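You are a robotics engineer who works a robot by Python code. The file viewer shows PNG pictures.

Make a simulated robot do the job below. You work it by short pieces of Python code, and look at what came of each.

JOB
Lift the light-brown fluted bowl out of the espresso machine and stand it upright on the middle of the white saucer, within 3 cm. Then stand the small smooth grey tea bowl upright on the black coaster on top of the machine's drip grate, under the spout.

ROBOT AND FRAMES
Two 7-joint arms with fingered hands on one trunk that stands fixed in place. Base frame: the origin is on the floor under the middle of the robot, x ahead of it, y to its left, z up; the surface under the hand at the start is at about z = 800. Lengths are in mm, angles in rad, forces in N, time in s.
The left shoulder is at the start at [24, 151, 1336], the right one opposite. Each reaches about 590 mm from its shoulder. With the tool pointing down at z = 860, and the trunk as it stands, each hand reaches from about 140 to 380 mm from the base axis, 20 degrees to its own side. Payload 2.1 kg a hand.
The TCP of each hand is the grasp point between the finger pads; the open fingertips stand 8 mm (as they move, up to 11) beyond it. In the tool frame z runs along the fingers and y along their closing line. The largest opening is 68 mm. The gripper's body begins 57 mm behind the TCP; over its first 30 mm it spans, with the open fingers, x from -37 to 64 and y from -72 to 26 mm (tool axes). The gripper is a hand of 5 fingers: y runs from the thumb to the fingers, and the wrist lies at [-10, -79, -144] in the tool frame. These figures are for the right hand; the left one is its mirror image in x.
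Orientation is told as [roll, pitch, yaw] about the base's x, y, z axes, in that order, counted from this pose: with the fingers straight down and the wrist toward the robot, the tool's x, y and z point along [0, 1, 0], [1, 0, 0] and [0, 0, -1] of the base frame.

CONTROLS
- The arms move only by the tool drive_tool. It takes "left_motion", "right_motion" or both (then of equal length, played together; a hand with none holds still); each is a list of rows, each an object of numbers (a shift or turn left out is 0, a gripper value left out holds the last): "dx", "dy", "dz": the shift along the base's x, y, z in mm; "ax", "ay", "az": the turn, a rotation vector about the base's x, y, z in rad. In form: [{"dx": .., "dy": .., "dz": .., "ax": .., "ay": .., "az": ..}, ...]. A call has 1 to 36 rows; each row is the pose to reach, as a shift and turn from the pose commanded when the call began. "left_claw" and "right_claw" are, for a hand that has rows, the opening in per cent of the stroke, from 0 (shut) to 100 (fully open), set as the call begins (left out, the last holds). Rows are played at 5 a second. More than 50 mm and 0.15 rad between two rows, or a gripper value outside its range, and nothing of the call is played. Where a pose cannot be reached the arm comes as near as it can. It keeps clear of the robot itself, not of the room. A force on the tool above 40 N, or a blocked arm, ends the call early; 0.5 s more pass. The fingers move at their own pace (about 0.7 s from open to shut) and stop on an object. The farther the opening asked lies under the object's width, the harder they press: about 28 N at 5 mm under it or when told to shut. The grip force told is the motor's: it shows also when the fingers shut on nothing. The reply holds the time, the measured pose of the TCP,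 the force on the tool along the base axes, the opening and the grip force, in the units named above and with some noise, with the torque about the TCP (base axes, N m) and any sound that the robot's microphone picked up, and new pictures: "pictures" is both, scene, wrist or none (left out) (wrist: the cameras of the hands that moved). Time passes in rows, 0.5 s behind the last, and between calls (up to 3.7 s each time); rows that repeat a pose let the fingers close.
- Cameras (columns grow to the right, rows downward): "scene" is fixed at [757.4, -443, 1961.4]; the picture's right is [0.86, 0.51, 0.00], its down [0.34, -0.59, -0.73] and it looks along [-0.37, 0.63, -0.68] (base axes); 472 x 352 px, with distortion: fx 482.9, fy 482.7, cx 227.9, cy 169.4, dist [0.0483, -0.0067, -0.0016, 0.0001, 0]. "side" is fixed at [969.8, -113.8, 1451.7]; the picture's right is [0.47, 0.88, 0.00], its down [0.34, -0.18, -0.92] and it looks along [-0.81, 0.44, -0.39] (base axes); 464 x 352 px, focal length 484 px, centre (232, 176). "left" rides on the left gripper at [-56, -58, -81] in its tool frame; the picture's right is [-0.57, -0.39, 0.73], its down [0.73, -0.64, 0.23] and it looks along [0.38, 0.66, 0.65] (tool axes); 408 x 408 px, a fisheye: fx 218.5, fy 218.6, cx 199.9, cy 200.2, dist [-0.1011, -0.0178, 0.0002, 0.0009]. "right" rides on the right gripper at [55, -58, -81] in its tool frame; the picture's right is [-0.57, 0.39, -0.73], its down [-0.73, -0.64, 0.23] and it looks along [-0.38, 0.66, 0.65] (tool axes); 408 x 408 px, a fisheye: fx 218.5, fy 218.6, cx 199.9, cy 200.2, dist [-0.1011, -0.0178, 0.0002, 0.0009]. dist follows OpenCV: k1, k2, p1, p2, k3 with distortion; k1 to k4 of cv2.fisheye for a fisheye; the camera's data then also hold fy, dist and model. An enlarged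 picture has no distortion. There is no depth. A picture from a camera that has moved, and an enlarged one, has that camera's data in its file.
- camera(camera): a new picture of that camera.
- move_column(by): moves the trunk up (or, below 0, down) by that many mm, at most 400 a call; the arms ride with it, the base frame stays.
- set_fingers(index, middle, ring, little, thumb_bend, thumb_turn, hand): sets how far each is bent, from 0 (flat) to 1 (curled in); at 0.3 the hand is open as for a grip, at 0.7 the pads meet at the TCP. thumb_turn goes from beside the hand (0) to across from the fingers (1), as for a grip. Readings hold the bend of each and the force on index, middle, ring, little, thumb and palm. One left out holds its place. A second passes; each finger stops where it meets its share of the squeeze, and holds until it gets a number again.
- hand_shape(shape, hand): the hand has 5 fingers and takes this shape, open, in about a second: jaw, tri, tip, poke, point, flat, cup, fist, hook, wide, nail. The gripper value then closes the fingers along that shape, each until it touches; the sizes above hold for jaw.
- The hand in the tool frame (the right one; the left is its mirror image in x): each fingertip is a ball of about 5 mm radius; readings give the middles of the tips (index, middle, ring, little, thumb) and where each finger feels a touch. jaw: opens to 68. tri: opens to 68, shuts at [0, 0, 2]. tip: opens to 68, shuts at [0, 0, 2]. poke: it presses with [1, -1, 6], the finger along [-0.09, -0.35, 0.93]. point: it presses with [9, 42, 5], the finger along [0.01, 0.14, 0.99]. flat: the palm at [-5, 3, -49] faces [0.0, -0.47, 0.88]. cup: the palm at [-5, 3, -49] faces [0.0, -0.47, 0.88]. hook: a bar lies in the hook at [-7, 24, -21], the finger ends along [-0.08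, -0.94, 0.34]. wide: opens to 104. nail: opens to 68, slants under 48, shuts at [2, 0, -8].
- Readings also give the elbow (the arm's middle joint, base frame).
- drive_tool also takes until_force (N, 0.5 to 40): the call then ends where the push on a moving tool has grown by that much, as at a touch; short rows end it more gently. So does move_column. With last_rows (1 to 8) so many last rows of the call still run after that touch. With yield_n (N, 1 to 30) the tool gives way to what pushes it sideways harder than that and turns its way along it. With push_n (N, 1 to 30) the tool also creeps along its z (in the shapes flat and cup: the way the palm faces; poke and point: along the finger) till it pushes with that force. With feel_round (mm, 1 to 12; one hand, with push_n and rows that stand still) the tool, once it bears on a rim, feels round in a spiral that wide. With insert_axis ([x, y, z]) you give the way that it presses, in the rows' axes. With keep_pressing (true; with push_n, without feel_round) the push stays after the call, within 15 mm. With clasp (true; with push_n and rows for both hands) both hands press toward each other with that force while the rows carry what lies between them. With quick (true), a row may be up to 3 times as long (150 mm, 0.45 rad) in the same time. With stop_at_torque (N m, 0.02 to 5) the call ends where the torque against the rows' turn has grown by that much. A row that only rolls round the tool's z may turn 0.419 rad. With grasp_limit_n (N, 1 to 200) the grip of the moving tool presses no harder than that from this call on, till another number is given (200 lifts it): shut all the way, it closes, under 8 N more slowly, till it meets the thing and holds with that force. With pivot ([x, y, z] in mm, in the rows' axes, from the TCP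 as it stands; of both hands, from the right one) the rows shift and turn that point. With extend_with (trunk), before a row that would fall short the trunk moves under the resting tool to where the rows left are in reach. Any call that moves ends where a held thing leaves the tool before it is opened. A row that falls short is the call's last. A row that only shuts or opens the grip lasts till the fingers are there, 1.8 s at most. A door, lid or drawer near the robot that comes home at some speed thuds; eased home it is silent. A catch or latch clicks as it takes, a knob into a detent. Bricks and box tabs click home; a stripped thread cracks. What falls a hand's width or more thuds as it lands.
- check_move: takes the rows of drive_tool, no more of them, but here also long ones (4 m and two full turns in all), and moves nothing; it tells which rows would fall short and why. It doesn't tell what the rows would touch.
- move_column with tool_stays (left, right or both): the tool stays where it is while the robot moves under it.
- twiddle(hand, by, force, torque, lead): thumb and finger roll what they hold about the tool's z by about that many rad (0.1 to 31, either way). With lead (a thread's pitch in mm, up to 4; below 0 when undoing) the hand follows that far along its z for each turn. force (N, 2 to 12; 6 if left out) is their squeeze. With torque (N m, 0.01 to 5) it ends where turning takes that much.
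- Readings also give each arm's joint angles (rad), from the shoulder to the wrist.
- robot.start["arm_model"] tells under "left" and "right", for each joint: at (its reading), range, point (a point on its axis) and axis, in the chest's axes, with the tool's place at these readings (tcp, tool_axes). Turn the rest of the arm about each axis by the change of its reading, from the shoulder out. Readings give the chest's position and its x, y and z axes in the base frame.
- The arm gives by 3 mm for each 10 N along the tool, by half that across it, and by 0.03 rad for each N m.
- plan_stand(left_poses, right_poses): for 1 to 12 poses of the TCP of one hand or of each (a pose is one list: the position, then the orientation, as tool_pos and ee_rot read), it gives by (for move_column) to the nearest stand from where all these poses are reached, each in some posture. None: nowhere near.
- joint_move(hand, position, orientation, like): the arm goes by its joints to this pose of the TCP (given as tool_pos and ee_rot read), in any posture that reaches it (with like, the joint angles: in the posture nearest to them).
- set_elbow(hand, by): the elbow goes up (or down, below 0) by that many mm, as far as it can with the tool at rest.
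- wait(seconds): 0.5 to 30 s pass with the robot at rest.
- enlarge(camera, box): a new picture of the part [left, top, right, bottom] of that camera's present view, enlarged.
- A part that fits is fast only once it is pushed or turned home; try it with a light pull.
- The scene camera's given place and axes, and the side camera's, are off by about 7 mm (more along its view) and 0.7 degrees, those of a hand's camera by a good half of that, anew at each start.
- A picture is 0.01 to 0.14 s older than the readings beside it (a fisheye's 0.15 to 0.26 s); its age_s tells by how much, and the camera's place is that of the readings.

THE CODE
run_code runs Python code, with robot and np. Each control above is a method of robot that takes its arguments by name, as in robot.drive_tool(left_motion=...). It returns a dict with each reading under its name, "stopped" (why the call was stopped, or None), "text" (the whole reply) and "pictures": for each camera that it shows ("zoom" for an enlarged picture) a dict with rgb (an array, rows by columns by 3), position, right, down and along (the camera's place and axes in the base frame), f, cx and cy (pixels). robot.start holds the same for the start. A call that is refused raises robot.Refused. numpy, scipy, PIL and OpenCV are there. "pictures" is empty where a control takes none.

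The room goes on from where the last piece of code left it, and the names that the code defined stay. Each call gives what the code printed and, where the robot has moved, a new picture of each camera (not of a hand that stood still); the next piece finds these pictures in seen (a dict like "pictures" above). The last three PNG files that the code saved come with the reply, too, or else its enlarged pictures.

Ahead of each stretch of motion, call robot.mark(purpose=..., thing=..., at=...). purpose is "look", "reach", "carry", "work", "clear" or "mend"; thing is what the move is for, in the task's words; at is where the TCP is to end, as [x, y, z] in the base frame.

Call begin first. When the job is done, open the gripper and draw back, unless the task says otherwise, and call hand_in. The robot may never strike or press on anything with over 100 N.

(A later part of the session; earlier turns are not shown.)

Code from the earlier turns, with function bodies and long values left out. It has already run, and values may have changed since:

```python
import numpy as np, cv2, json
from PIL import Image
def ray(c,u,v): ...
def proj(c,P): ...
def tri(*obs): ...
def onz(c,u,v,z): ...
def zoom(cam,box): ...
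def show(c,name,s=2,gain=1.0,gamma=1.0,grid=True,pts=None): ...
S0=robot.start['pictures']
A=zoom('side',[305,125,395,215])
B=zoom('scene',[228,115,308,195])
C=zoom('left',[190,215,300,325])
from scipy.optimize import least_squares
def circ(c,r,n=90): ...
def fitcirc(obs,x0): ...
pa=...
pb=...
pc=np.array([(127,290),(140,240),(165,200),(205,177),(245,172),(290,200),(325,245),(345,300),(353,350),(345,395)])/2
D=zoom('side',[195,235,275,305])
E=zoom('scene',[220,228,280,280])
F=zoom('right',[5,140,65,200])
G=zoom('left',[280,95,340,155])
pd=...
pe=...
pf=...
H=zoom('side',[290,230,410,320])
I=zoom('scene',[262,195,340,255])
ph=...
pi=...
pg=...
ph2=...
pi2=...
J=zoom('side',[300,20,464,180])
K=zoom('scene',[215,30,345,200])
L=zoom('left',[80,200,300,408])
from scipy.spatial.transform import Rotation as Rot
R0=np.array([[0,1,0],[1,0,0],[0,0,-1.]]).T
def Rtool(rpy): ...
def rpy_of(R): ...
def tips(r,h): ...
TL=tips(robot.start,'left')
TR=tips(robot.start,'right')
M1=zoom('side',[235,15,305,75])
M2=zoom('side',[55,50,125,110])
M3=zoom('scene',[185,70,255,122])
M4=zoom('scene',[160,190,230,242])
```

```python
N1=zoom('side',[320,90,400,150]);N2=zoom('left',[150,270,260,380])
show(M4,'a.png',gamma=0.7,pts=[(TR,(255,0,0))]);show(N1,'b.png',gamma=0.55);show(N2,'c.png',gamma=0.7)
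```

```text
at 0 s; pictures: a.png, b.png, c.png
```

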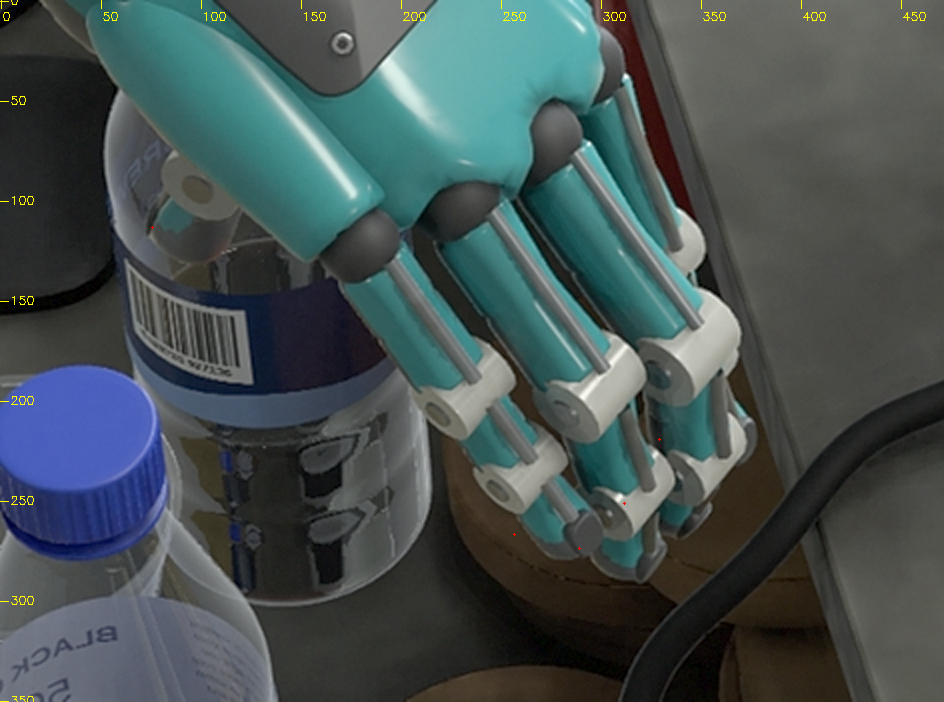

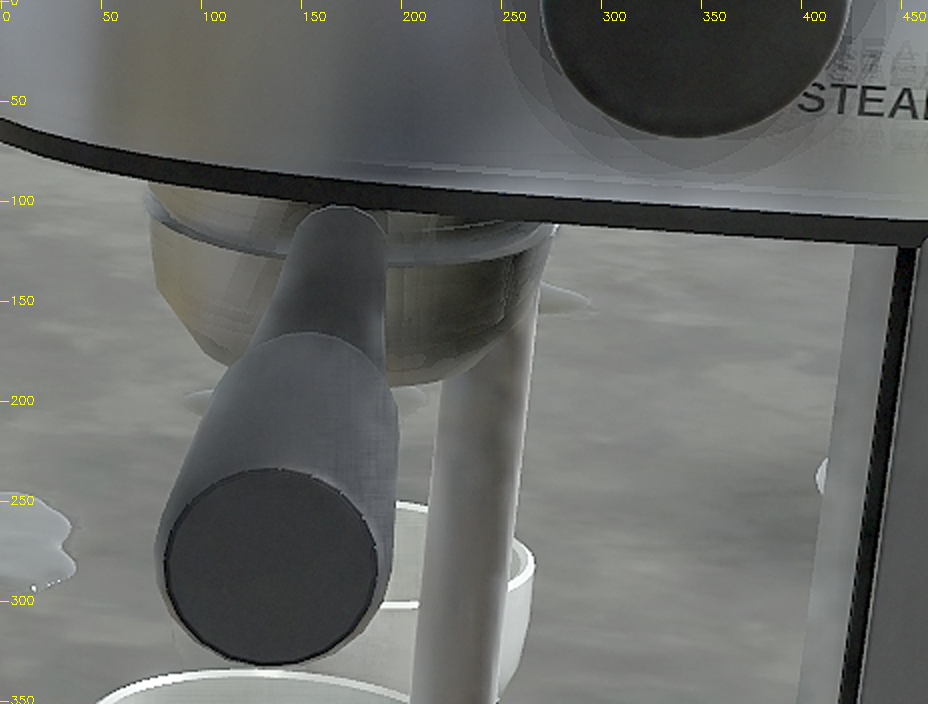

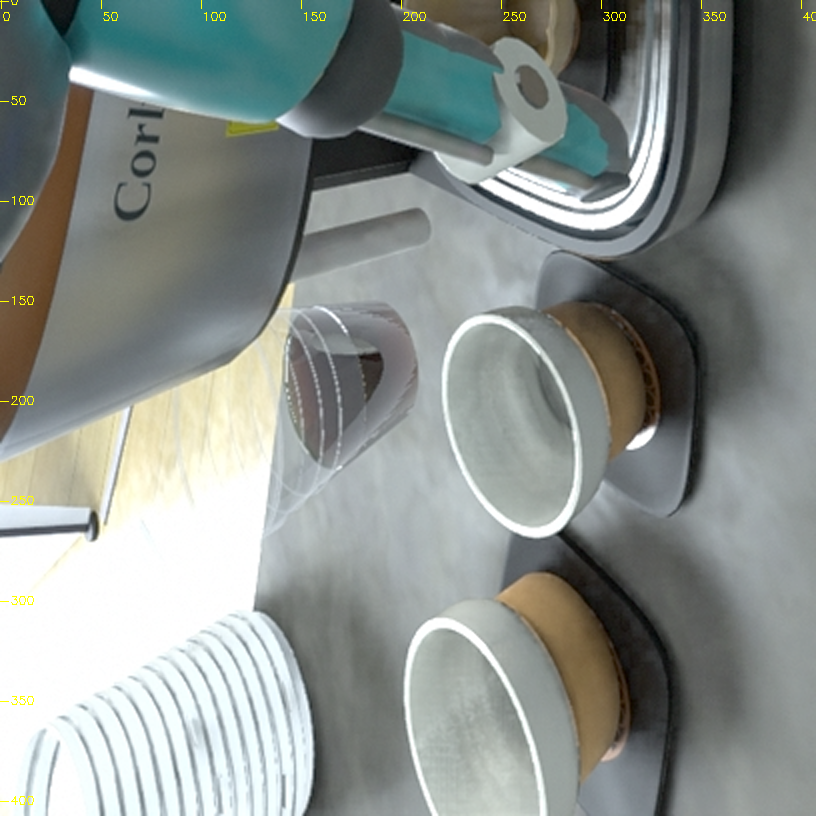

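```python
Y=zoom('scene',[232,90,256,114])
im=Y['rgb'];im=cv2.resize(im,None,fx=2,fy=2,interpolation=cv2.INTER_CUBIC)
Image.fromarray(im).rotate(55).save('a.png')
P1=zoom('left',[215,125,295,215]);show(P1,'b.png');P2=zoom('right',[0,70,70,145]);show(P2,'c.png')
```

```text
at 0 s; pictures: a.png, b.png, c.png
```

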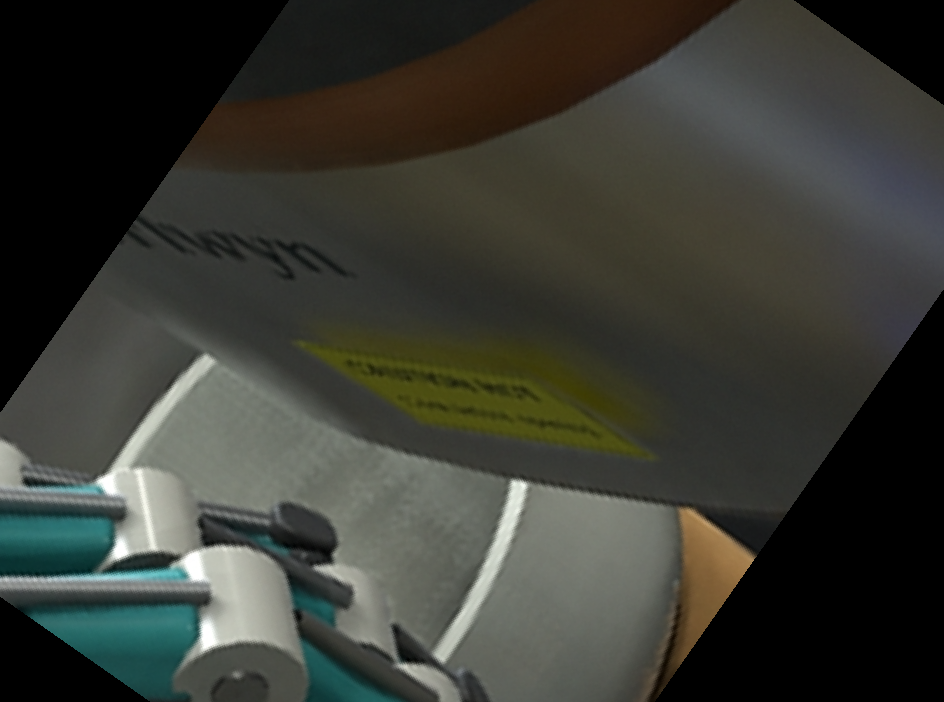

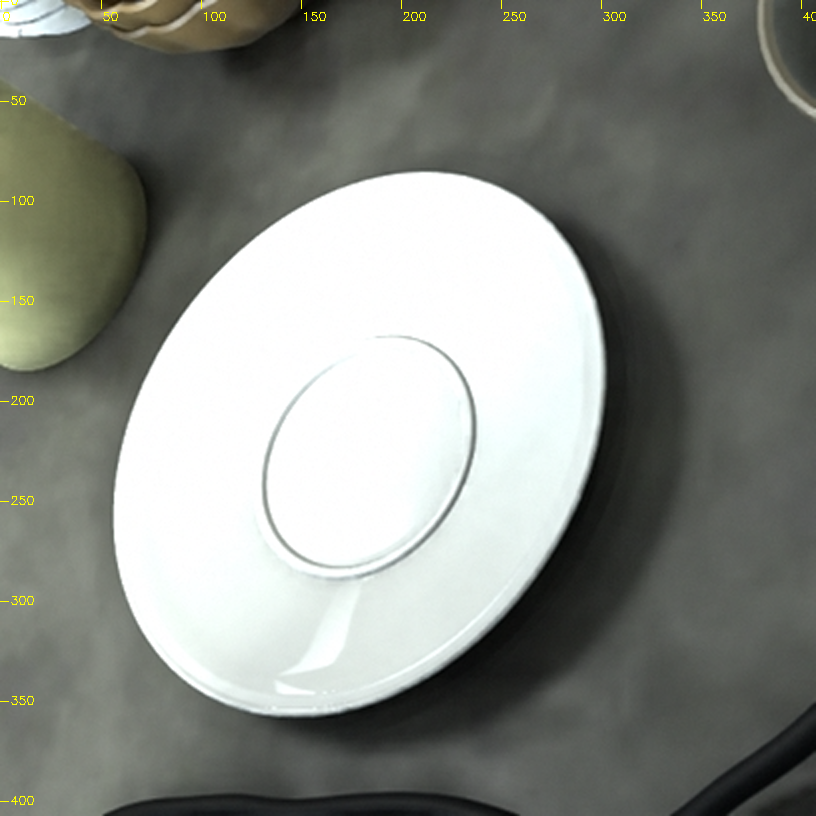

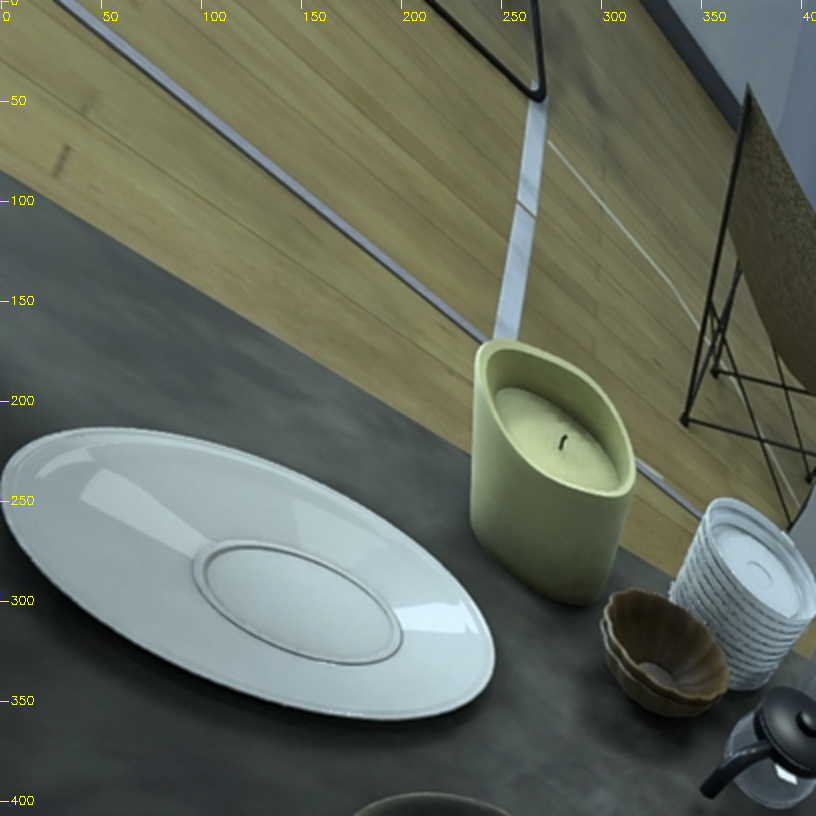

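```python
pp1=np.array([(113,505),(130,400),(190,305),(280,220),(360,180),(430,171),(510,190),(575,255),(606,370),(585,495),(520,600),(430,678),(310,716),(220,700),(145,630)])/2
pp2=np.array([(1,485),(40,440),(105,428),(220,447),(330,492),(420,553),(480,615),(495,660),(465,702),(385,719),(280,705),(170,662),(70,595),(15,535)])/2
camof={}
def corr(c,x):
    d=dict(c);Rr=Rot.from_rotvec(x[3:6]).as_matrix()
    d['position']=np.array(c['position'])+x[:3]
    for k in('right','down','along'): d[k]=Rr@np.array(c[k])
    return d
def cres(c,pts,cen,r):
    out=[]
    for u,v in pts:
        o,d=ray(c,u,v)
        # distance of ray to circle, signed
        t=(cen[2]-o[2])/d[2];p=o+t*d-cen;rr=np.hypot(p[0],p[1]);n=np.array([p[0],p[1],0])/rr
        tg=np.array([-n[1],n[0],0]);m=np.cross(tg,d);m/=np.linalg.norm(m)
        out.append((rr-r)*abs(n@m))
    return out
def pres(c,uv,P):
    o,d=ray(c,*uv);e=np.array(P)-o;e=e-d*(d@e)
    return [e@c['right'],e@c['down']]
names=['side','scene','left','right']
circs={'bowl':([('side',A,pa),('scene',B,pb),('left',C,pc)],[345,454,1125,43.5]),
'grey':([('side',D,pd),('scene',E,pe),('right',F,pf),('left',G,pg)],[452,166,1066,40]),
'saucer':([('side',H,ph),('scene',I,pi),('left',P1,pp1),('right',P2,pp2)],[514,327,1044,74.6]),
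'ring':([('side',H,ph2),('scene',I,pi2)],[514,328,1030,34])}
known=[('side',M1,(503,598),TL[0]),('side',M1,(576,602),TL[1]),('side',M1,(644,574),TL[2]),('side',M1,(247,512),TL[4]),
('side',M2,(664,505),TR[0]),('side',M2,(541,535),TR[1]),('side',M2,(415,517),TR[2]),('side',M2,(274,380),TR[3]),
('scene',M3,(572,588),TL[0]),('scene',M3,(610,562),TL[1]),('scene',M3,(195,441),TL[4]),
('scene',M4,(558,525),TR[3]),('scene',M4,(622,550),TR[2]),('scene',M4,(680,508),TR[1]),('scene',M4,(186,228),TR[4])]
free={'hend':([('side',A,(205.5,52.5)),('scene',B,(325.5,176))],[456,345,1231]),
'led':([('side',J,(193,45)),('scene',K,(206.5,112.5))],[360,400,1350]),
'wand':([('side',A,(267,105)),('scene',B,(205,50)),('left',C,(76,321))],[292,532,1122])}
def BA(x):
    cx={n:x[6*i:6*i+6] for i,n in enumerate(names)};out=[];k=24
    for n in names:
        s=(4.5,0.008) if n in('side','scene') else (2.5,0.005)
        out+=list(cx[n][:3]/s[0])+list(cx[n][3:]/s[1])
    for nm,(obs,_) in circs.items():
        for n,c,p in obs: out+=list(np.array(cres(corr(c,cx[n]),p,x[k:k+3],x[k+3]))/1.0)
        k+=4
    for n,c,uv,P in known: out+=list(np.array(pres(corr(c,cx[n]),np.array(uv)/2,P))/2.0)
    for nm,(obs,_) in free.items():
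        for n,c,uv in obs: out+=list(np.array(pres(corr(c,cx[n]),uv,x[k:k+3]))/1.5)
        k+=3
    return np.array(out)
x0=np.concatenate([np.zeros(24)]+[v[1] for v in circs.values()]+[v[1] for v in free.values()]).astype(float)
r=least_squares(BA,x0,x_scale=np.r_[np.tile([1,1,1,.002,.002,.002],4),np.ones(len(x0)-24)])
X=r.x;CX={n:X[6*i:6*i+6] for i,n in enumerate(names)}
sd=np.sqrt(np.diag(np.linalg.inv(r.jac.T@r.jac)))
for n in names:print(n,CX[n][:3].round(1),np.degrees(CX[n][3:]).round(2))
k=24
for nm in circs:print(nm,X[k:k+4].round(1),sd[k:k+4].round(1));k+=4
for nm in free:print(nm,X[k:k+3].round(1));k+=3
print(np.sqrt(np.mean(r.fun**2)))
```

```text
side [-3.6  2.5 -1.1] [-0.34  0.06  0.2 ]
scene [-2.2 -2.   3.1] [-0.26  0.15 -0.09]
left [0.6 0.9 3. ] [ 0.15 -0.07  0.14]
right [-5.   0.5  3.3] [ 0.18  0.04 -0.1 ]
bowl [ 342.4  452.2 1123.5   43.1] [1.4 1.8 1.5 0.3]
grey [ 447.8  165.6 1065.    40.4] [1.2 1.2 1.5 0.2]
saucer [ 510.5  324.  1041.9   74.4] [1.2 1.6 1.7 0.3]
ring [ 510.2  324.2 1028.5   34.1] [1.5 1.9 2.  0.3]
hend [ 452.4  343.8 1228.3]
led [ 355.3  406.8 1351.3]
wand [ 290.1  529.6 1122.6]
0.48233055592742097
at 0 s; pictures: none, as the robot has not moved
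```

```python
sd_=lambda c:corr(c,CX['side']);sc_=lambda c:corr(c,CX['scene']);lf_=lambda c:corr(c,CX['left']);rt_=lambda c:corr(c,CX['right'])
BOWL=X[24:28];GREY=X[28:32];SAUC=X[32:36];RING=X[36:40]
def profile(c,cen,pts):
    # silhouette points at the sides: closest approach of ray to vertical axis
    for u,v in pts:
        o,d=ray(c,u/2,v/2);t=((cen[:2]-o[:2])@d[:2])/(d[:2]@d[:2]);p=o+t*d
        print('  r %.1f z %.1f'%(np.linalg.norm(p[:2]-cen[:2]),p[2]))
def zr(c,cen,u,v,r):
    o,d=ray(c,u/2,v/2);a=d[:2]@d[:2];b=2*d[:2]@(o[:2]-cen[:2]);cc=((o[:2]-cen[:2])**2).sum()-r*r
    t=(-b-np.sqrt(b*b-4*a*cc))/2/a;return (o+t*d).round(1)
print('grey');profile(sd_(D),GREY,[(171,315),(195,420),(230,490),(270,550),(739,320),(715,430),(680,490),(640,550),(352,605),(560,600)])
print('foot',zr(sd_(D),GREY,455,632,17),zr(sd_(D),GREY,455,632,19))
print('bowl');profile(sd_(A),BOWL,[(240,325),(250,390),(275,445),(300,485),(335,515),(618,360),(597,415),(565,465),(530,497),(308,505),(538,520)])
print('cork',tri((sd_(A),423/2,513/2),(sc_(B),440/2,395/2)))
# machine points
print('tray seam bottom',tri((sd_(H),387/2,44/2),(sc_(B),531/2,688/2)))
print('tray back bottom',tri((sd_(H),717/2,90/2),(sc_(B),750/2,646/2)))
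print('knob',tri((sd_(J),557/2,303/2),(sc_(K),556/2,357/2)))
print('column top front corner',tri((sd_(J),637/2,398/2),(sc_(K),585/2,375/2)))
print('handle ring',tri((sd_(N1),315/2,410/2),(sc_(B),560/2,200/2)))
for z in (1015,1020,1025):
    print(z,[onz(sc_(E),u/2,v/2,z) for u,v in[(78,5),(300,700)]],[onz(rt_(F),u/2,v/2,z) for u,v in [(0,565),(815,610)]],[onz(lf_(G),u/2,v/2,z) for u,v in[(530,0),(555,800)]],[onz(sd_(D),u/2,v/2,z) for u,v in[(235,508),(123,700)]])
```

```text
grey
  r 40.4 z 1065.2
  r 37.5 z 1047.2
  r 32.7 z 1034.8
  r 27.1 z 1023.9
  r 40.2 z 1063.9
  r 37.1 z 1045.1
  r 32.3 z 1034.4
  r 26.6 z 1023.6
  r 15.4 z 1013.6
  r 15.1 z 1014.3
foot [ 462.7  157.3 1021.2] [ 464.4  156.4 1022.7]
bowl
  r 43.3 z 1121.9
  r 39.9 z 1105.6
  r 33.1 z 1091.9
  r 26.6 z 1082.0
  r 17.9 z 1074.8
  r 42.6 z 1121.1
  r 39.3 z 1106.9
  r 33.4 z 1093.5
  r 26.3 z 1084.4
  r 24.4 z 1076.9
  r 28.7 z 1078.7
cork (array([ 341. ,  456.6, 1075.5]), [np.float64(0.1), np.float64(0.1)])
tray seam bottom (array([ 404.6,  397.8, 1028.9]), [np.float64(0.2), np.float64(0.2)])
tray back bottom (array([ 455.4,  447.7, 1029.2]), [np.float64(0.1), np.float64(0.1)])
knob (array([ 445.4,  410.9, 1291.8]), [np.float64(0.1), np.float64(0.1)])
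column top front corner (array([ 450.3,  449.1, 1255.6]), [np.float64(0.4), np.float64(0.4)])
handle ring (array([ 404.3,  390.5, 1228.1]), [np.float64(1.0), np.float64(1.0)])
1015 [array([ 335.3,  230.9, 1015. ]), array([ 447.2,  117.7, 1015. ])] [array([ 356.3,  209.1, 1015. ]), array([ 485.1,   82.7, 1015. ])] [array([ 529.7,   35.8, 1015. ]), array([ 372.5,  193.2, 1015. ])] [array([ 413.2,  146.4, 1015. ]), array([ 446.7,  112.5, 1015. ])]
1020 [array([ 337.5,  227.3, 1020. ]), array([ 448.8,  114.7, 1020. ])] [array([ 356.3,  207.3, 1020. ]), array([ 483.6,   82.4, 1020. ])] [array([ 525.6,   38.7, 1020. ]), array([ 370.4,  194.2, 1020. ])] [array([ 419.6,  143.4, 1020. ]), array([ 452.7,  109.9, 1020. ])]
1025 [array([ 339.7,  223.8, 1025. ]), array([ 450.5,  111.7, 1025. ])] [array([ 356.3,  205.5, 1025. ]), array([ 482. ,   82.1, 1025. ])] [array([ 521.5,   41.7, 1025. ]), array([ 368.4,  195.1, 1025. ])] [array([ 425.9,  140.4, 1025. ]), array([ 458.6,  107.4, 1025. ])]
at 0 s; pictures: none, as the robot has not moved
```

```python
U=np.array([1,1,0])/np.sqrt(2);V=np.array([-1,1,0])/np.sqrt(2);Z=np.array([0,0,1.])
def uvz(u,v,z):return u*U+v*V+z*Z
def touv(P):P=np.array(P,float);return np.stack([P[...,:3]@U,P[...,:3]@V,P[...,2]],-1).round(1)
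print(touv(BOWL),touv(GREY),touv(SAUC))
print('head lower edge scene',[touv(onz(sc_(K),u/2,v/2,1255)).tolist() for u,v in[(325,335),(345,365),(375,385),(420,394),(500,388),(585,375),(640,360)]])
print('head lower edge side',[touv(onz(sd_(J),u/2,v/2,1255)).tolist() for u,v in[(273,343),(300,362),(350,374),(450,387),(640,398),(760,397)]])
print('head lower edge left',[touv(onz(lf_(N2),u/2,v/2,1255)).tolist() for u,v in[(313,140),(305,220),(290,280),(255,340)]])
print('tray front',[touv(onz(lf_(C),u/2,v/2,1068)).tolist() for u,v in[(570,300),(570,450),(545,190),(400,75),(520,640),(300,640)]])
print('coaster',[touv(onz(sc_(B),u/2,v/2,1076)).tolist() for u,v in[(296,370),(330,440),(390,490),(480,480),(580,440),(585,400)]])
print('bottle caps',tri((sd_(S0['side']),181,226),(sc_(S0['scene']),165,222)),onz(sd_(S0['side']),230,199,1020))
pc_=uvz(562,77,0)
w=[(circ(pc_+Z*z,r),(255,0,0)) for z,r in[(1238,34),(1222,33),(1208,23)]]+[(np.array([pc_+Z*z for z in np.arange(1170,1210,5)]),(0,255,0))]
show(sd_(N1),'a.png',gamma=0.55,pts=w)
```

```text
[ 561.9   77.7 1123.5] [ 433.8 -199.6 1065. ] [ 590.1 -131.9 1041.9]
head lower edge scene [[502.0, 77.0, 1255.0], [505.1, 45.6, 1255.0], [516.3, 22.9, 1255.0], [538.7, 8.1, 1255.0], [585.0, 1.5, 1255.0], [636.7, 0.2, 1255.0], [673.2, 5.2, 1255.0]]
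head lower edge side [[503.2, 46.1, 1255.0], [516.9, 19.4, 1255.0], [536.6, 6.6, 1255.0], [572.5, -2.3, 1255.0], [636.6, 0.5, 1255.0], [676.5, 13.1, 1255.0]]
head lower edge left [[502.9, 99.4, 1255.0], [501.9, 118.4, 1255.0], [504.7, 133.4, 1255.0], [515.5, 152.0, 1255.0]]
tray front [[486.1, 56.9, 1068.0], [484.5, 95.9, 1068.0], [494.6, 27.6, 1068.0], [545.0, -4.1, 1068.0], [496.0, 147.1, 1068.0], [566.0, 172.5, 1068.0]]
coaster [[523.5, 104.2, 1076.0], [524.5, 70.2, 1076.0], [535.6, 43.8, 1076.0], [563.6, 40.9, 1076.0], [599.1, 50.1, 1076.0], [606.8, 67.2, 1076.0]]
bottle caps (array([190.9, 186.9, 999.7]), [np.float64(0.3), np.float64(0.3)]) [ 167.5  306.3 1020. ]
at 0 s; pictures: a.png
```

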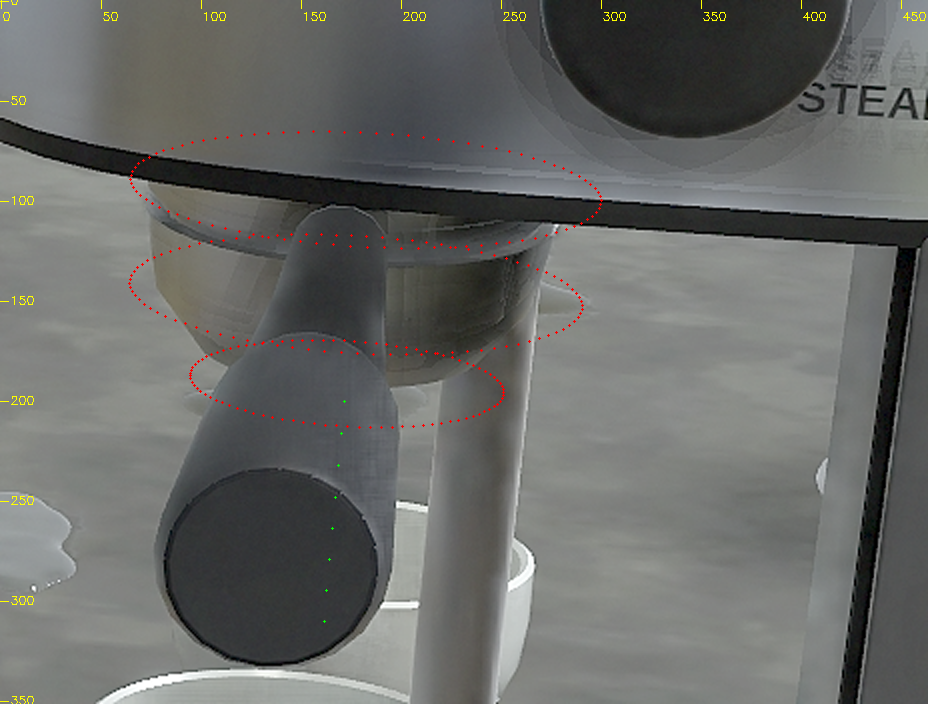

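```python
from scipy.interpolate import PchipInterpolator
def pose(p,head,tilt,roll=0.):return np.r_[np.array(p,float),np.radians(roll),-np.radians(tilt),np.radians(head)]
CMD=np.r_[robot.start['left_tool_pos'],robot.start['left_ee_rot']].astype(float)
def path(start,wps,n,ease=True):
    from scipy.interpolate import CubicSpline
    W=np.array([start]+list(wps));d=np.linalg.norm(np.diff(W[:,:3],axis=0),axis=1)+120*np.linalg.norm(np.diff(W[:,3:],axis=0),axis=1)
    s=np.r_[0,np.cumsum(d)]/d.sum();f=PchipInterpolator(s,W,axis=0)
    t=np.arange(1,n+1)/n
    if ease:t=0.25*t+0.75*(t*t*(3-2*t))
    return f(t)
def rows(P,start=None):
    start=CMD if start is None else start
    out=[]
    for p in P:
        d=p[:3]-start[:3];a=Rot.from_matrix(Rtool(p[3:])@Rtool(start[3:]).T).as_rotvec()
        out.append(dict(dx=float(d[0]),dy=float(d[1]),dz=float(d[2]),ax=float(a[0]),ay=float(a[1]),az=float(a[2])))
    return out
HP=[(x,y,z,0) for x in(-16,0,20,38) for y,z in[(44,7),(48,-20),(33,-57),(5,-87),(-35,-120),(-44,5),(-50,-50)]]+[(10,-79,-144,45),(-56,-58,-81,22)]
HP=np.array(HP,float)
def boxd(q,lo,hi):
    d=np.maximum(np.array(lo)-q,q-np.array(hi));return np.linalg.norm(np.maximum(d,0),axis=-1)+np.minimum(d.max(-1),0)
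OBS={'head':([502,-3,1255],[720,162,1400]),'porta':([531,46,1212],[593,108,1255]),'handle':([548,-80,1213],[577,50,1243]),'tray':([483,-6,1020],[640,165,1069]),'wand':([570,160,1120],[590,180,1255]),'column':([636,0,1020],[720,160,1255]),'counter':([399,-900,990],[780,900,1020])}
def clear(P):
    o={}
    for p in P:
        q=touv(p[:3]+HP[:,:3]@Rtool(p[3:]).T)
        for k,(lo,hi) in OBS.items():o[k]=min(o.get(k,1e9),round(float((boxd(q,lo,hi)-HP[:,3]).min()),0))
    return o
def steps(P,start=None):
    W=np.vstack([CMD if start is None else start,P]);return np.linalg.norm(np.diff(W[:,:3],axis=0),axis=1).max().round(1),np.linalg.norm(np.diff(W[:,3:],axis=0),axis=1).max().round(3)
TILT=27
G1=pose(uvz(522.6,75,1109.5),45,TILT)
def back(p,d):q=p.copy();q[:3]-=Rtool(p[3:])[:,2]*d;return q
PRE1=back(G1,40)
P=path(CMD,[pose(uvz(448,60,1212),32,20),PRE1],13)
print(clear(P),steps(P),clear([G1]))
def rimpose(cen,zrim,head,r=39.3,depth=14,tilt=TILT,lat=-2.7):
    h=np.radians(head);f=np.array([np.cos(h),np.sin(h),0]);l=np.array([-f[1],f[0],0])
    return pose(np.array([cen[0],cen[1],zrim-depth])-f*r+l*lat,head,tilt)
S1=rimpose(SAUC,1026+47.5,22);G2=rimpose(GREY,1065,15,r=37);S2=rimpose(BOWL,1121,45,r=37)
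up=lambda p,d:p+np.array([0,0,d,0,0,0])
route=list(P)+[G1,up(G1,16),pose(uvz(495,20,1130),38,TILT),pose(uvz(510,-80,1120),27,TILT),up(S1,20),S1,back(S1,45),back(G2,50),G2,up(G2,50),pose(uvz(440,0,1130),35,TILT),up(S2,15),S2,back(S2,60)]
print(clear(route[13:]))
print(robot.check_move(left_motion=rows(route))['text'])
```

```text
{'head': 11.0, 'porta': 14.0, 'handle': 29.0, 'tray': 54.0, 'wand': 52.0, 'column': 89.0, 'counter': 101.0} (np.float64(20.8), np.float64(0.106)) {'head': 67.0, 'porta': 37.0, 'handle': 45.0, 'tray': 16.0, 'wand': 47.0, 'column': 71.0, 'counter': 65.0}
{'head': 29.0, 'porta': 12.0, 'handle': 23.0, 'tray': 14.0, 'wand': 47.0, 'column': 69.0, 'counter': 13.0}
every row is in reach
left fingertips at the last pose, as now bent (base frame): [[324.0, 425.0, 1177.0], [317.0, 434.0, 1176.0], [309.0, 441.0, 1179.0], [296.0, 443.0, 1190.0], [273.0, 380.0, 1142.0]]
at 0 s; pictures: scene, side
```

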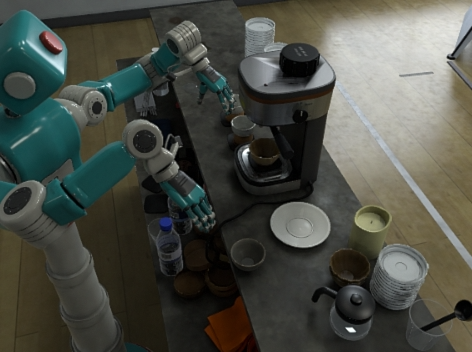

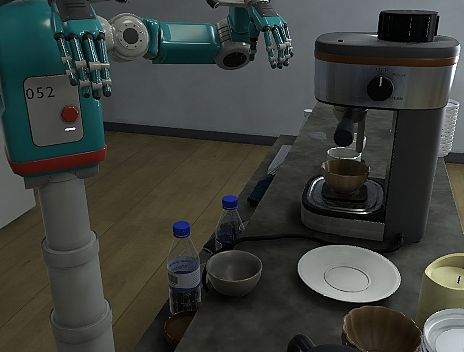

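```python
LOG=[]
def go(P,claw=None,pictures='none',**k):
    global CMD
    a=dict(left_motion=rows(P),pictures=pictures,**k)
    if claw is not None:a['left_claw']=claw
    r=robot.drive_tool(**a);LOG.append(r)
    if r['stopped']:
        print('STOPPED',r['stopped']);CMD=np.r_[r['left_tool_pos'],r['left_ee_rot']].astype(float)
    else:CMD=np.array(P[-1],float)
    return r
def rep(r):print('\n'.join(l for l in r['text'].split('\n') if not l.startswith('right')))
PRE1=back(G1,38)
P=path(CMD,[pose(uvz(440,58,1200),32,20),PRE1],13)
print(clear(P),steps(P))
robot.mark(purpose='reach',thing='light-brown fluted bowl',at=G1[:3].round(0).tolist())
r=go(P,claw=50);rep(r);print(PRE1)
```

```text
{'head': 20.0, 'porta': 20.0, 'handle': 31.0, 'tray': 52.0, 'wand': 52.0, 'column': 88.0, 'counter': 99.0} (np.float64(21.0), np.float64(0.104))
t: 3.7
left_tool_pos: [300.5, 410.7, 1144.3]
left_ee_rot: [0.003, -0.471, 0.781]
left_wrist_force: [-0.4, -0.2, -0.4]
left_ft_torque: [0.0, 0.01, -0.03]
left_opening: 33.6
left_gripper_force: 0.1
left_shape: jaw
left_bend: [0.51, 0.5, 0.5, 0.5, 0.51, 1.0]
left_finger forces: [0.0, 0.0, 0.0, 0.0, 0.0, 0.0]
left_fingertips: [[-3.9, 21.0, 2.4], [6.9, 21.9, 3.2], [18.8, 22.5, 0.0], [28.8, 24.0, -8.3], [0.1, -21.5, 2.4]]
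left_joint angles: [-0.166, 0.562, 0.529, 2.073, 0.038, -1.15, 0.611]
left_elbow: [14.4, 276.0, 1154.8]
left joints allow a turn about the tool's z of: [4.189, -3.665]
trunk travel left (down, up): [-575.0, 329.0]
chest position: [8.3, 2.8, 1335.0]
chest axes: [[0.9998, -0.0001, -0.0213], [0.0, 1.0, -0.0016], [0.0213, 0.0016, 0.9998]]
[ 3.04302244e+02  4.10368262e+02  1.14335825e+03  0.00000000e+00
 -4.71238898e-01  7.85398163e-01]
at 4 s; pictures: scene, left, side
```

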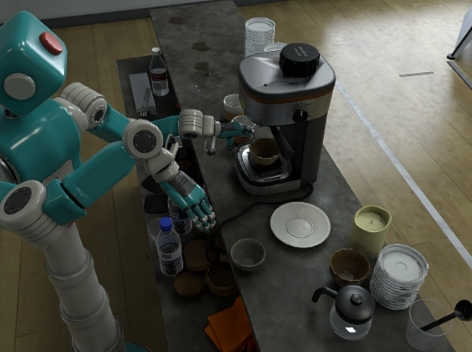

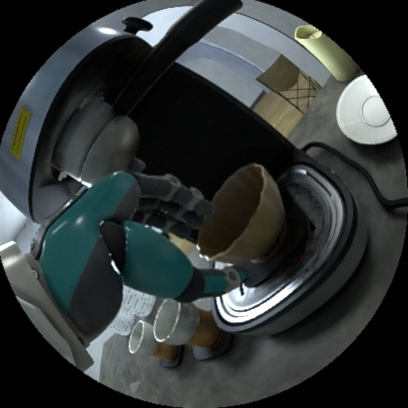

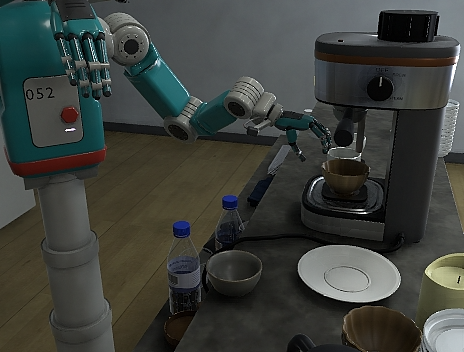

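```python
T=tips(r,'left');print(touv(T))
A2=sd_(zoom('side',[270,100,380,200]));B2=sc_(zoom('scene',[215,105,295,180]));C2=lf_(zoom('left',[150,140,310,310]))
w=[(T,(255,0,0)),(circ(BOWL,BOWL[3]),(0,255,0))]
show(A2,'a.png',gamma=0.7,pts=w);show(B2,'b.png',gamma=0.7,pts=w);show(C2,'c.png',gamma=0.6,pts=w)
```

```text
[[ 522.7   73.9 1151.7]
 [ 523.9   84.7 1151.4]
 [ 523.    96.6 1154.6]
 [ 520.6  106.6 1162.7]
 [ 484.8   78.1 1132.4]]
at 4 s; pictures: a.png, b.png, c.png
```

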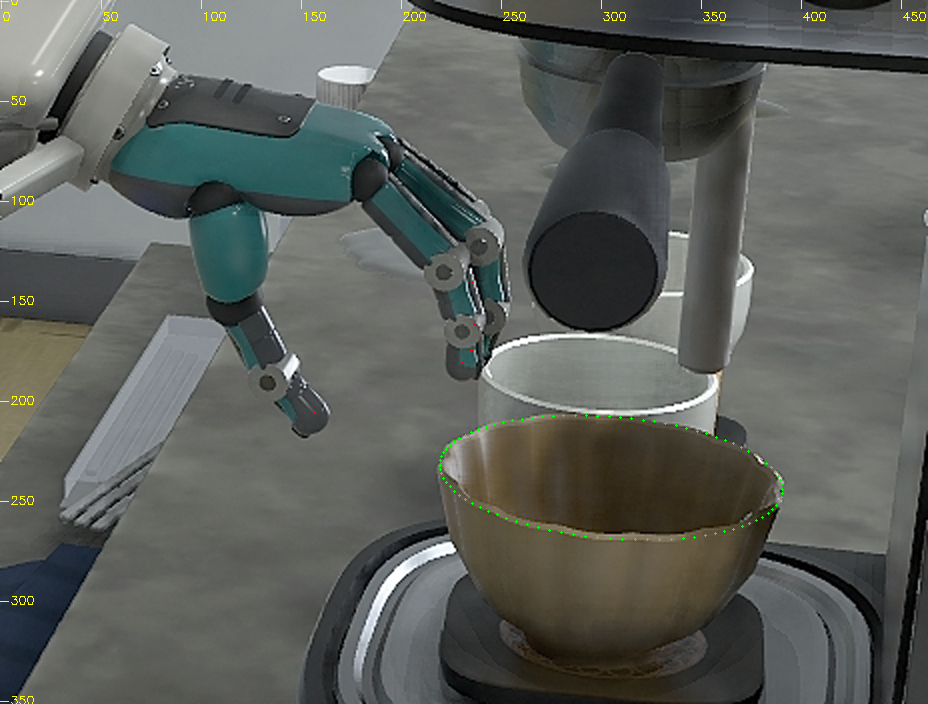

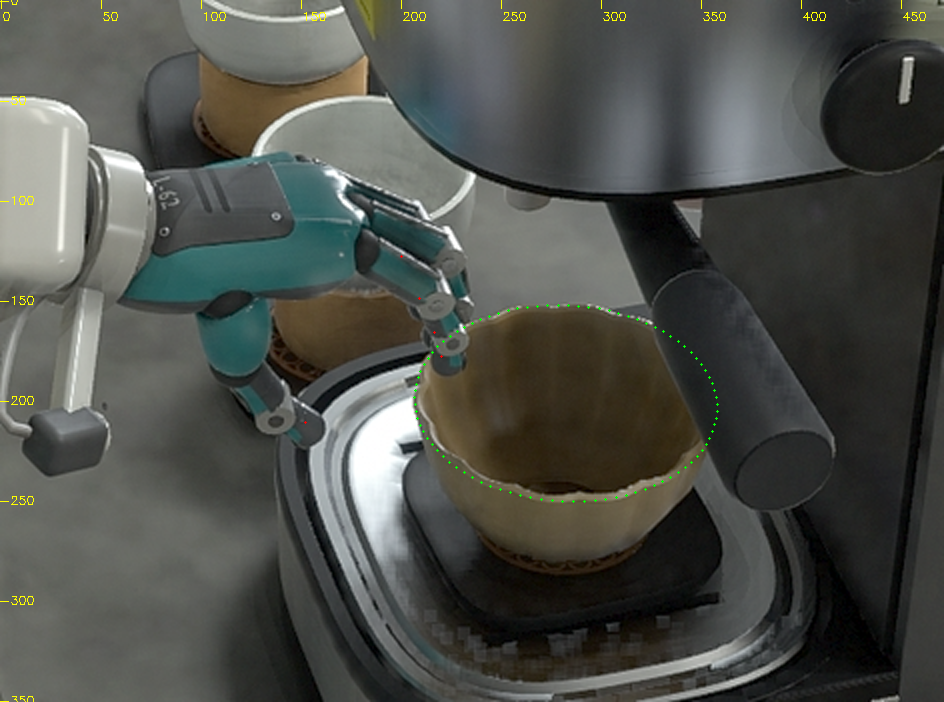

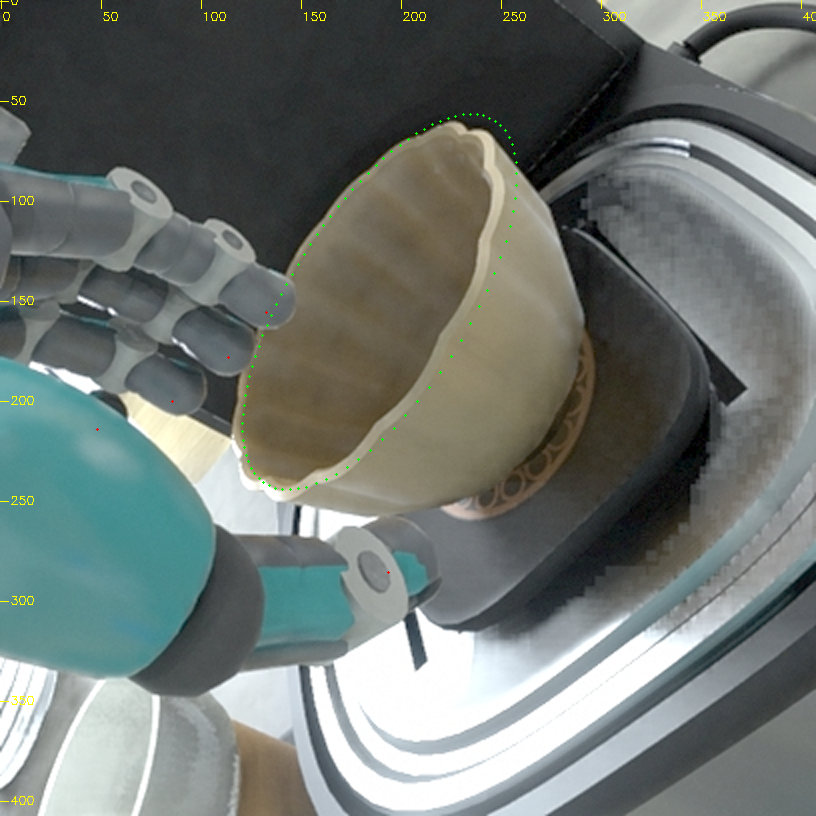

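```python
CMD[:3]=np.array(r['left_tool_pos'])+[0.5,0,0]
G1=pose(uvz(523,77,1109),45,TILT)
r=go(path(CMD,[G1],6));print(r['left_tool_pos'],r['left_wrist_force'],r['left_finger forces'])
if not r['stopped'] and max(r['left_finger forces'])<1.5:
    r=go([G1]*4,claw=0,grasp_limit_n=20);rep(r)
```

```text
[318.4, 422.9, 1108.6] [0.3, 0.0, -0.3] [0.1, 0.0, 0.0, 0.0, 0.1, 0.0]
t: 7.8
left_tool_pos: [318.2, 422.8, 1108.9]
left_ee_rot: [0.005, -0.471, 0.781]
left_wrist_force: [0.1, -0.5, 0.0]
left_mean force: [0.18, -0.1, 0.11]
left_ft_torque: [0.02, 0.01, -0.01]
left_opening: 0.3
left_gripper_force: 14.0
left_shape: jaw
left_bend: [0.68, 0.72, 0.72, 0.72, 0.73, 1.0]
left_finger forces: [9.1, 2.8, 1.7, 0.1, 13.2, 0.1]
left_fingertips: [[-1.0, 6.1, 4.0], [6.1, 1.3, 1.8], [18.0, -1.7, -0.3], [28.5, 0.3, -9.7], [-2.6, -2.4, 1.0]]
left_touch: [[-4.0, 5.4, 1.4], [5.3, -2.1, 1.0], [18.3, -3.3, -0.3], -, [-2.2, -1.3, 1.3]]
left_joint angles: [-0.113, 0.532, 0.464, 1.868, -0.028, -0.969, 0.627]
left_elbow: [23.3, 273.9, 1150.8]
left joints allow a turn about the tool's z of: [0.873, -3.491]
trunk travel left (down, up): [-575.0, 329.0]
chest position: [8.3, 2.5, 1335.0]
chest axes: [[0.9998, 0.0, -0.0213], [0.0, 1.0, -0.0015], [0.0213, 0.0015, 0.9998]]
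at 8 s; pictures: scene, left, side
```

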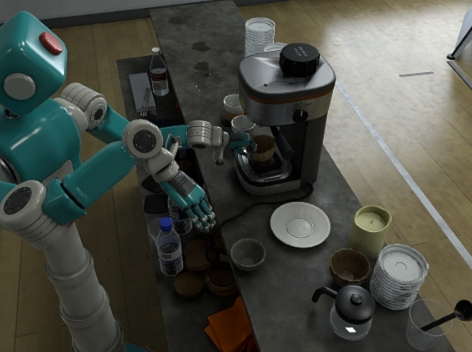

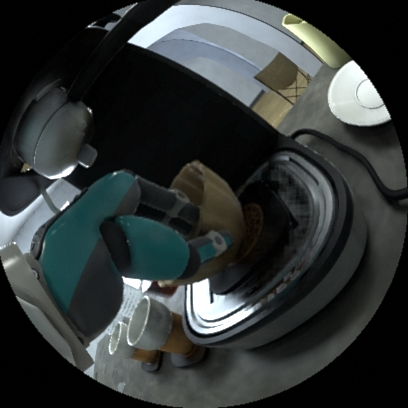

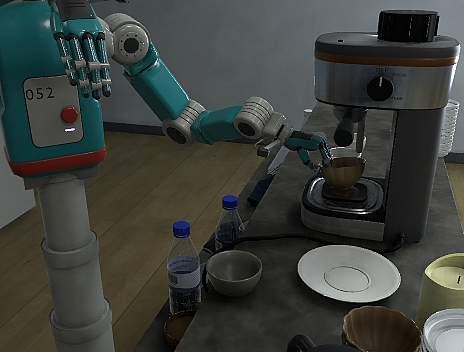

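```python
T=tips(r,'left');print(touv(T))
A3=sd_(zoom('side',[295,130,385,210]));B3=sc_(zoom('scene',[228,120,298,180]));C3=lf_(zoom('left',[150,140,310,310]))
w=[(T,(255,0,0)),(circ(BOWL,BOWL[3]),(0,255,0))]
show(A3,'a.png',gamma=0.7,pts=w);show(B3,'b.png',gamma=0.7,pts=w);show(C3,'c.png',gamma=0.6,pts=w)
```

```text
[[ 531.2   73.  1108.1]
 [ 526.    80.1 1107.9]
 [ 522.4   92.  1108.5]
 [ 519.9  102.4 1117.8]
 [ 522.3   71.4 1106.9]]
at 8 s; pictures: a.png, b.png, c.png
```

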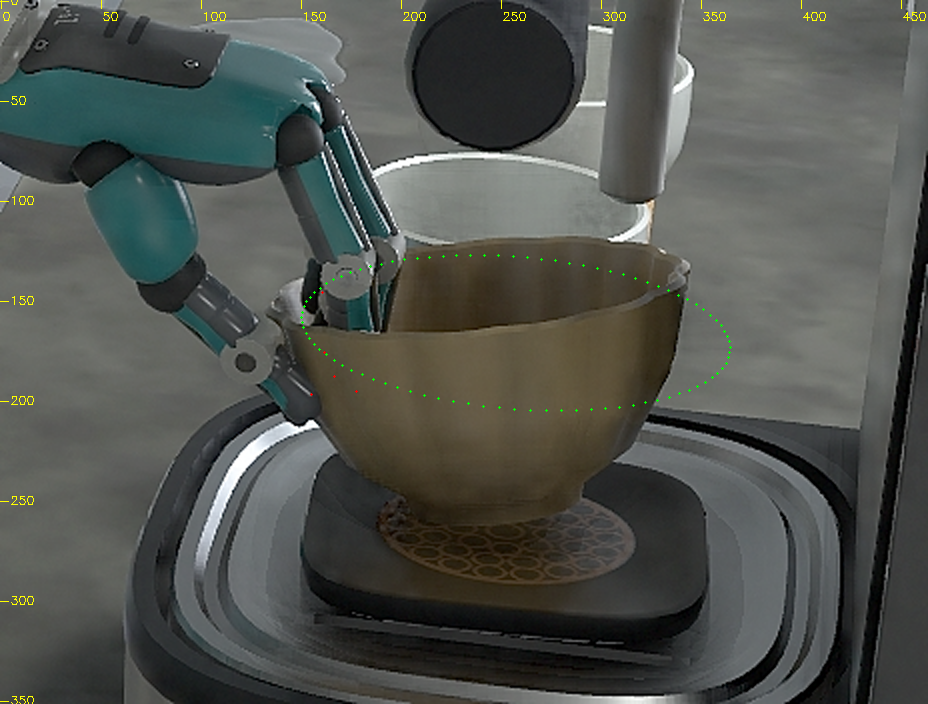

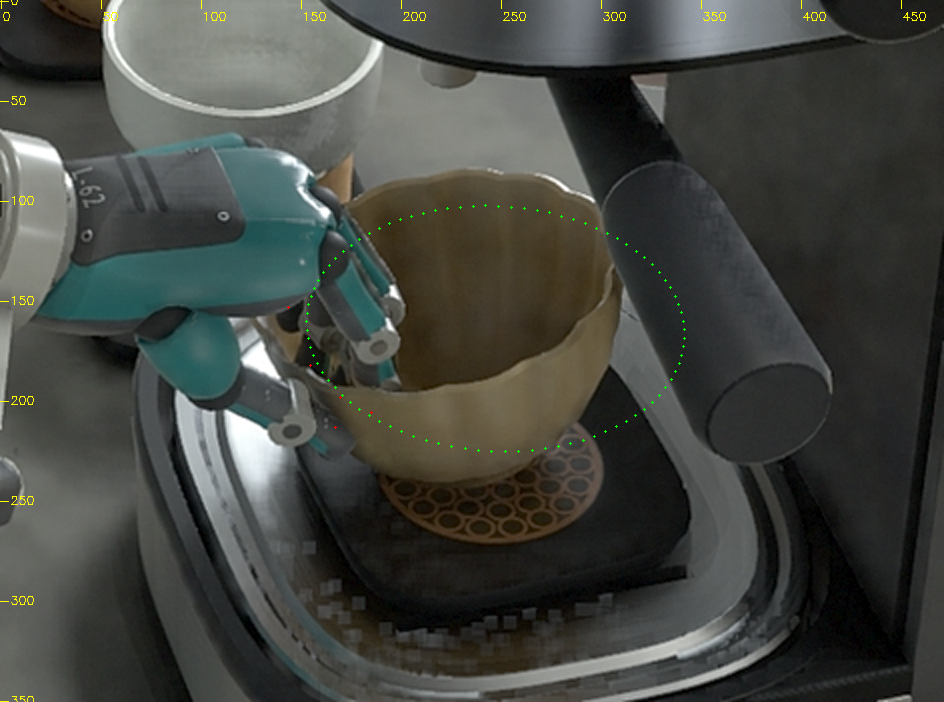

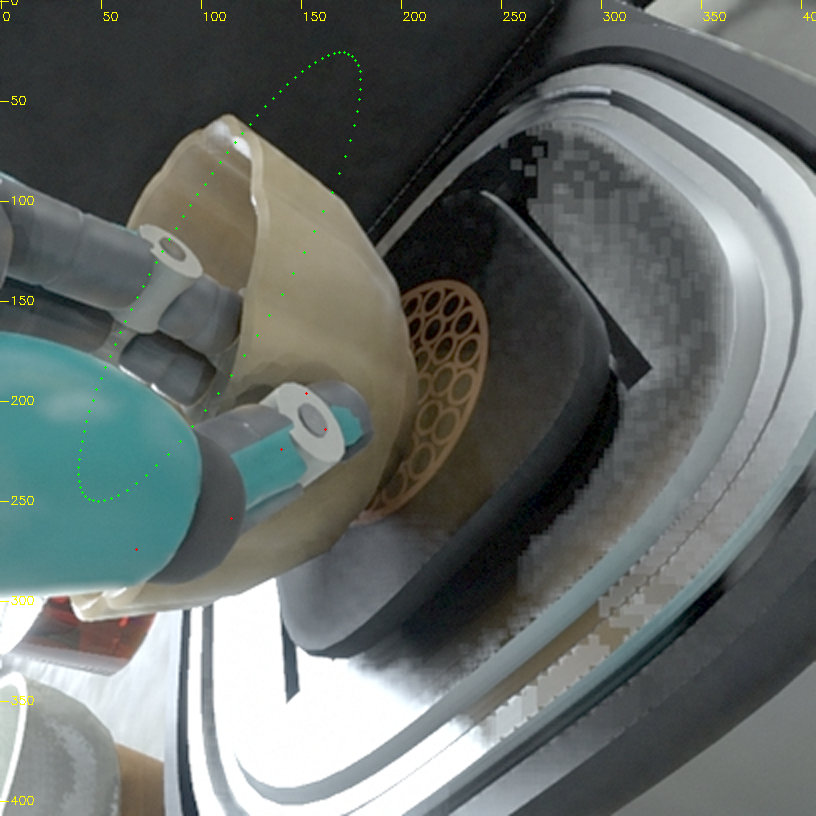

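```python
def circ3(c,n,r,N=90):
    n=np.array(n,float);n/=np.linalg.norm(n);a=np.cross(n,[0,1,0]);a/=np.linalg.norm(a);b=np.cross(n,a)
    t=np.linspace(0,2*np.pi,N,endpoint=False)
    return np.array(c[:3])+r*(np.outer(np.cos(t),a)+np.outer(np.sin(t),b))
def fit5(obs,c0,r,n0=(0,0),wts=None):
    def res(x):
        out=[];Cc=circ3(x[:3],[x[3],x[4],1],r,1440)
        for j,(c,pts) in enumerate(obs):
            uv=proj(c,Cc);sc=np.linalg.norm(x[:3]-c['position'])/c['f']*(1 if wts is None else wts[j])
            for u,v in pts:
                i=np.hypot(uv[:,0]-u,uv[:,1]-v).argmin()
                t=uv[(i+1)%1440]-uv[i-1];t/=np.linalg.norm(t);e=np.array([u,v])-uv[i]
                out.append((t[0]*e[1]-t[1]*e[0])*sc)
        return np.array(out)
    s=least_squares(res,np.r_[c0[:3],n0].astype(float),x_scale=[1,1,1,.02,.02])
    n=np.array([s.x[3],s.x[4],1]);n/=np.linalg.norm(n)
    return s.x[:3],n,np.sqrt(np.mean(s.fun**2))
qa=np.array([(267,310),(280,288),(410,258),(470,243),(560,237),(630,241),(675,255),(690,272),(675,292),(620,308),(520,323),(430,331),(350,333),(295,326)])/2
qb=np.array([(255,318),(285,357),(335,386),(400,392),(470,384),(540,359),(595,312),(615,265),(595,210),(545,178),(470,168),(410,178),(355,200)])/2
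c1,n1,e=fit5([(A3,qa),(B3,qb)],uvz(553,80,1133),43.1,(-.15,-.15))
print(touv(c1),n1@U,n1@V,np.degrees(np.arccos(n1[2])),e)
w=[(circ3(c1,n1,43.1),(0,255,0)),(circ3(c1-n1*47.5,n1,18),(255,0,0))]
show(A3,'a.png',gamma=0.7,pts=w);show(C3,'c.png',gamma=0.6,pts=w)
```

```text
[ 552.8   94.2 1125.9] -0.17257845259687055 0.13755261303208116 12.749558916932603 0.7067837444585051
at 8 s; pictures: a.png, c.png
```

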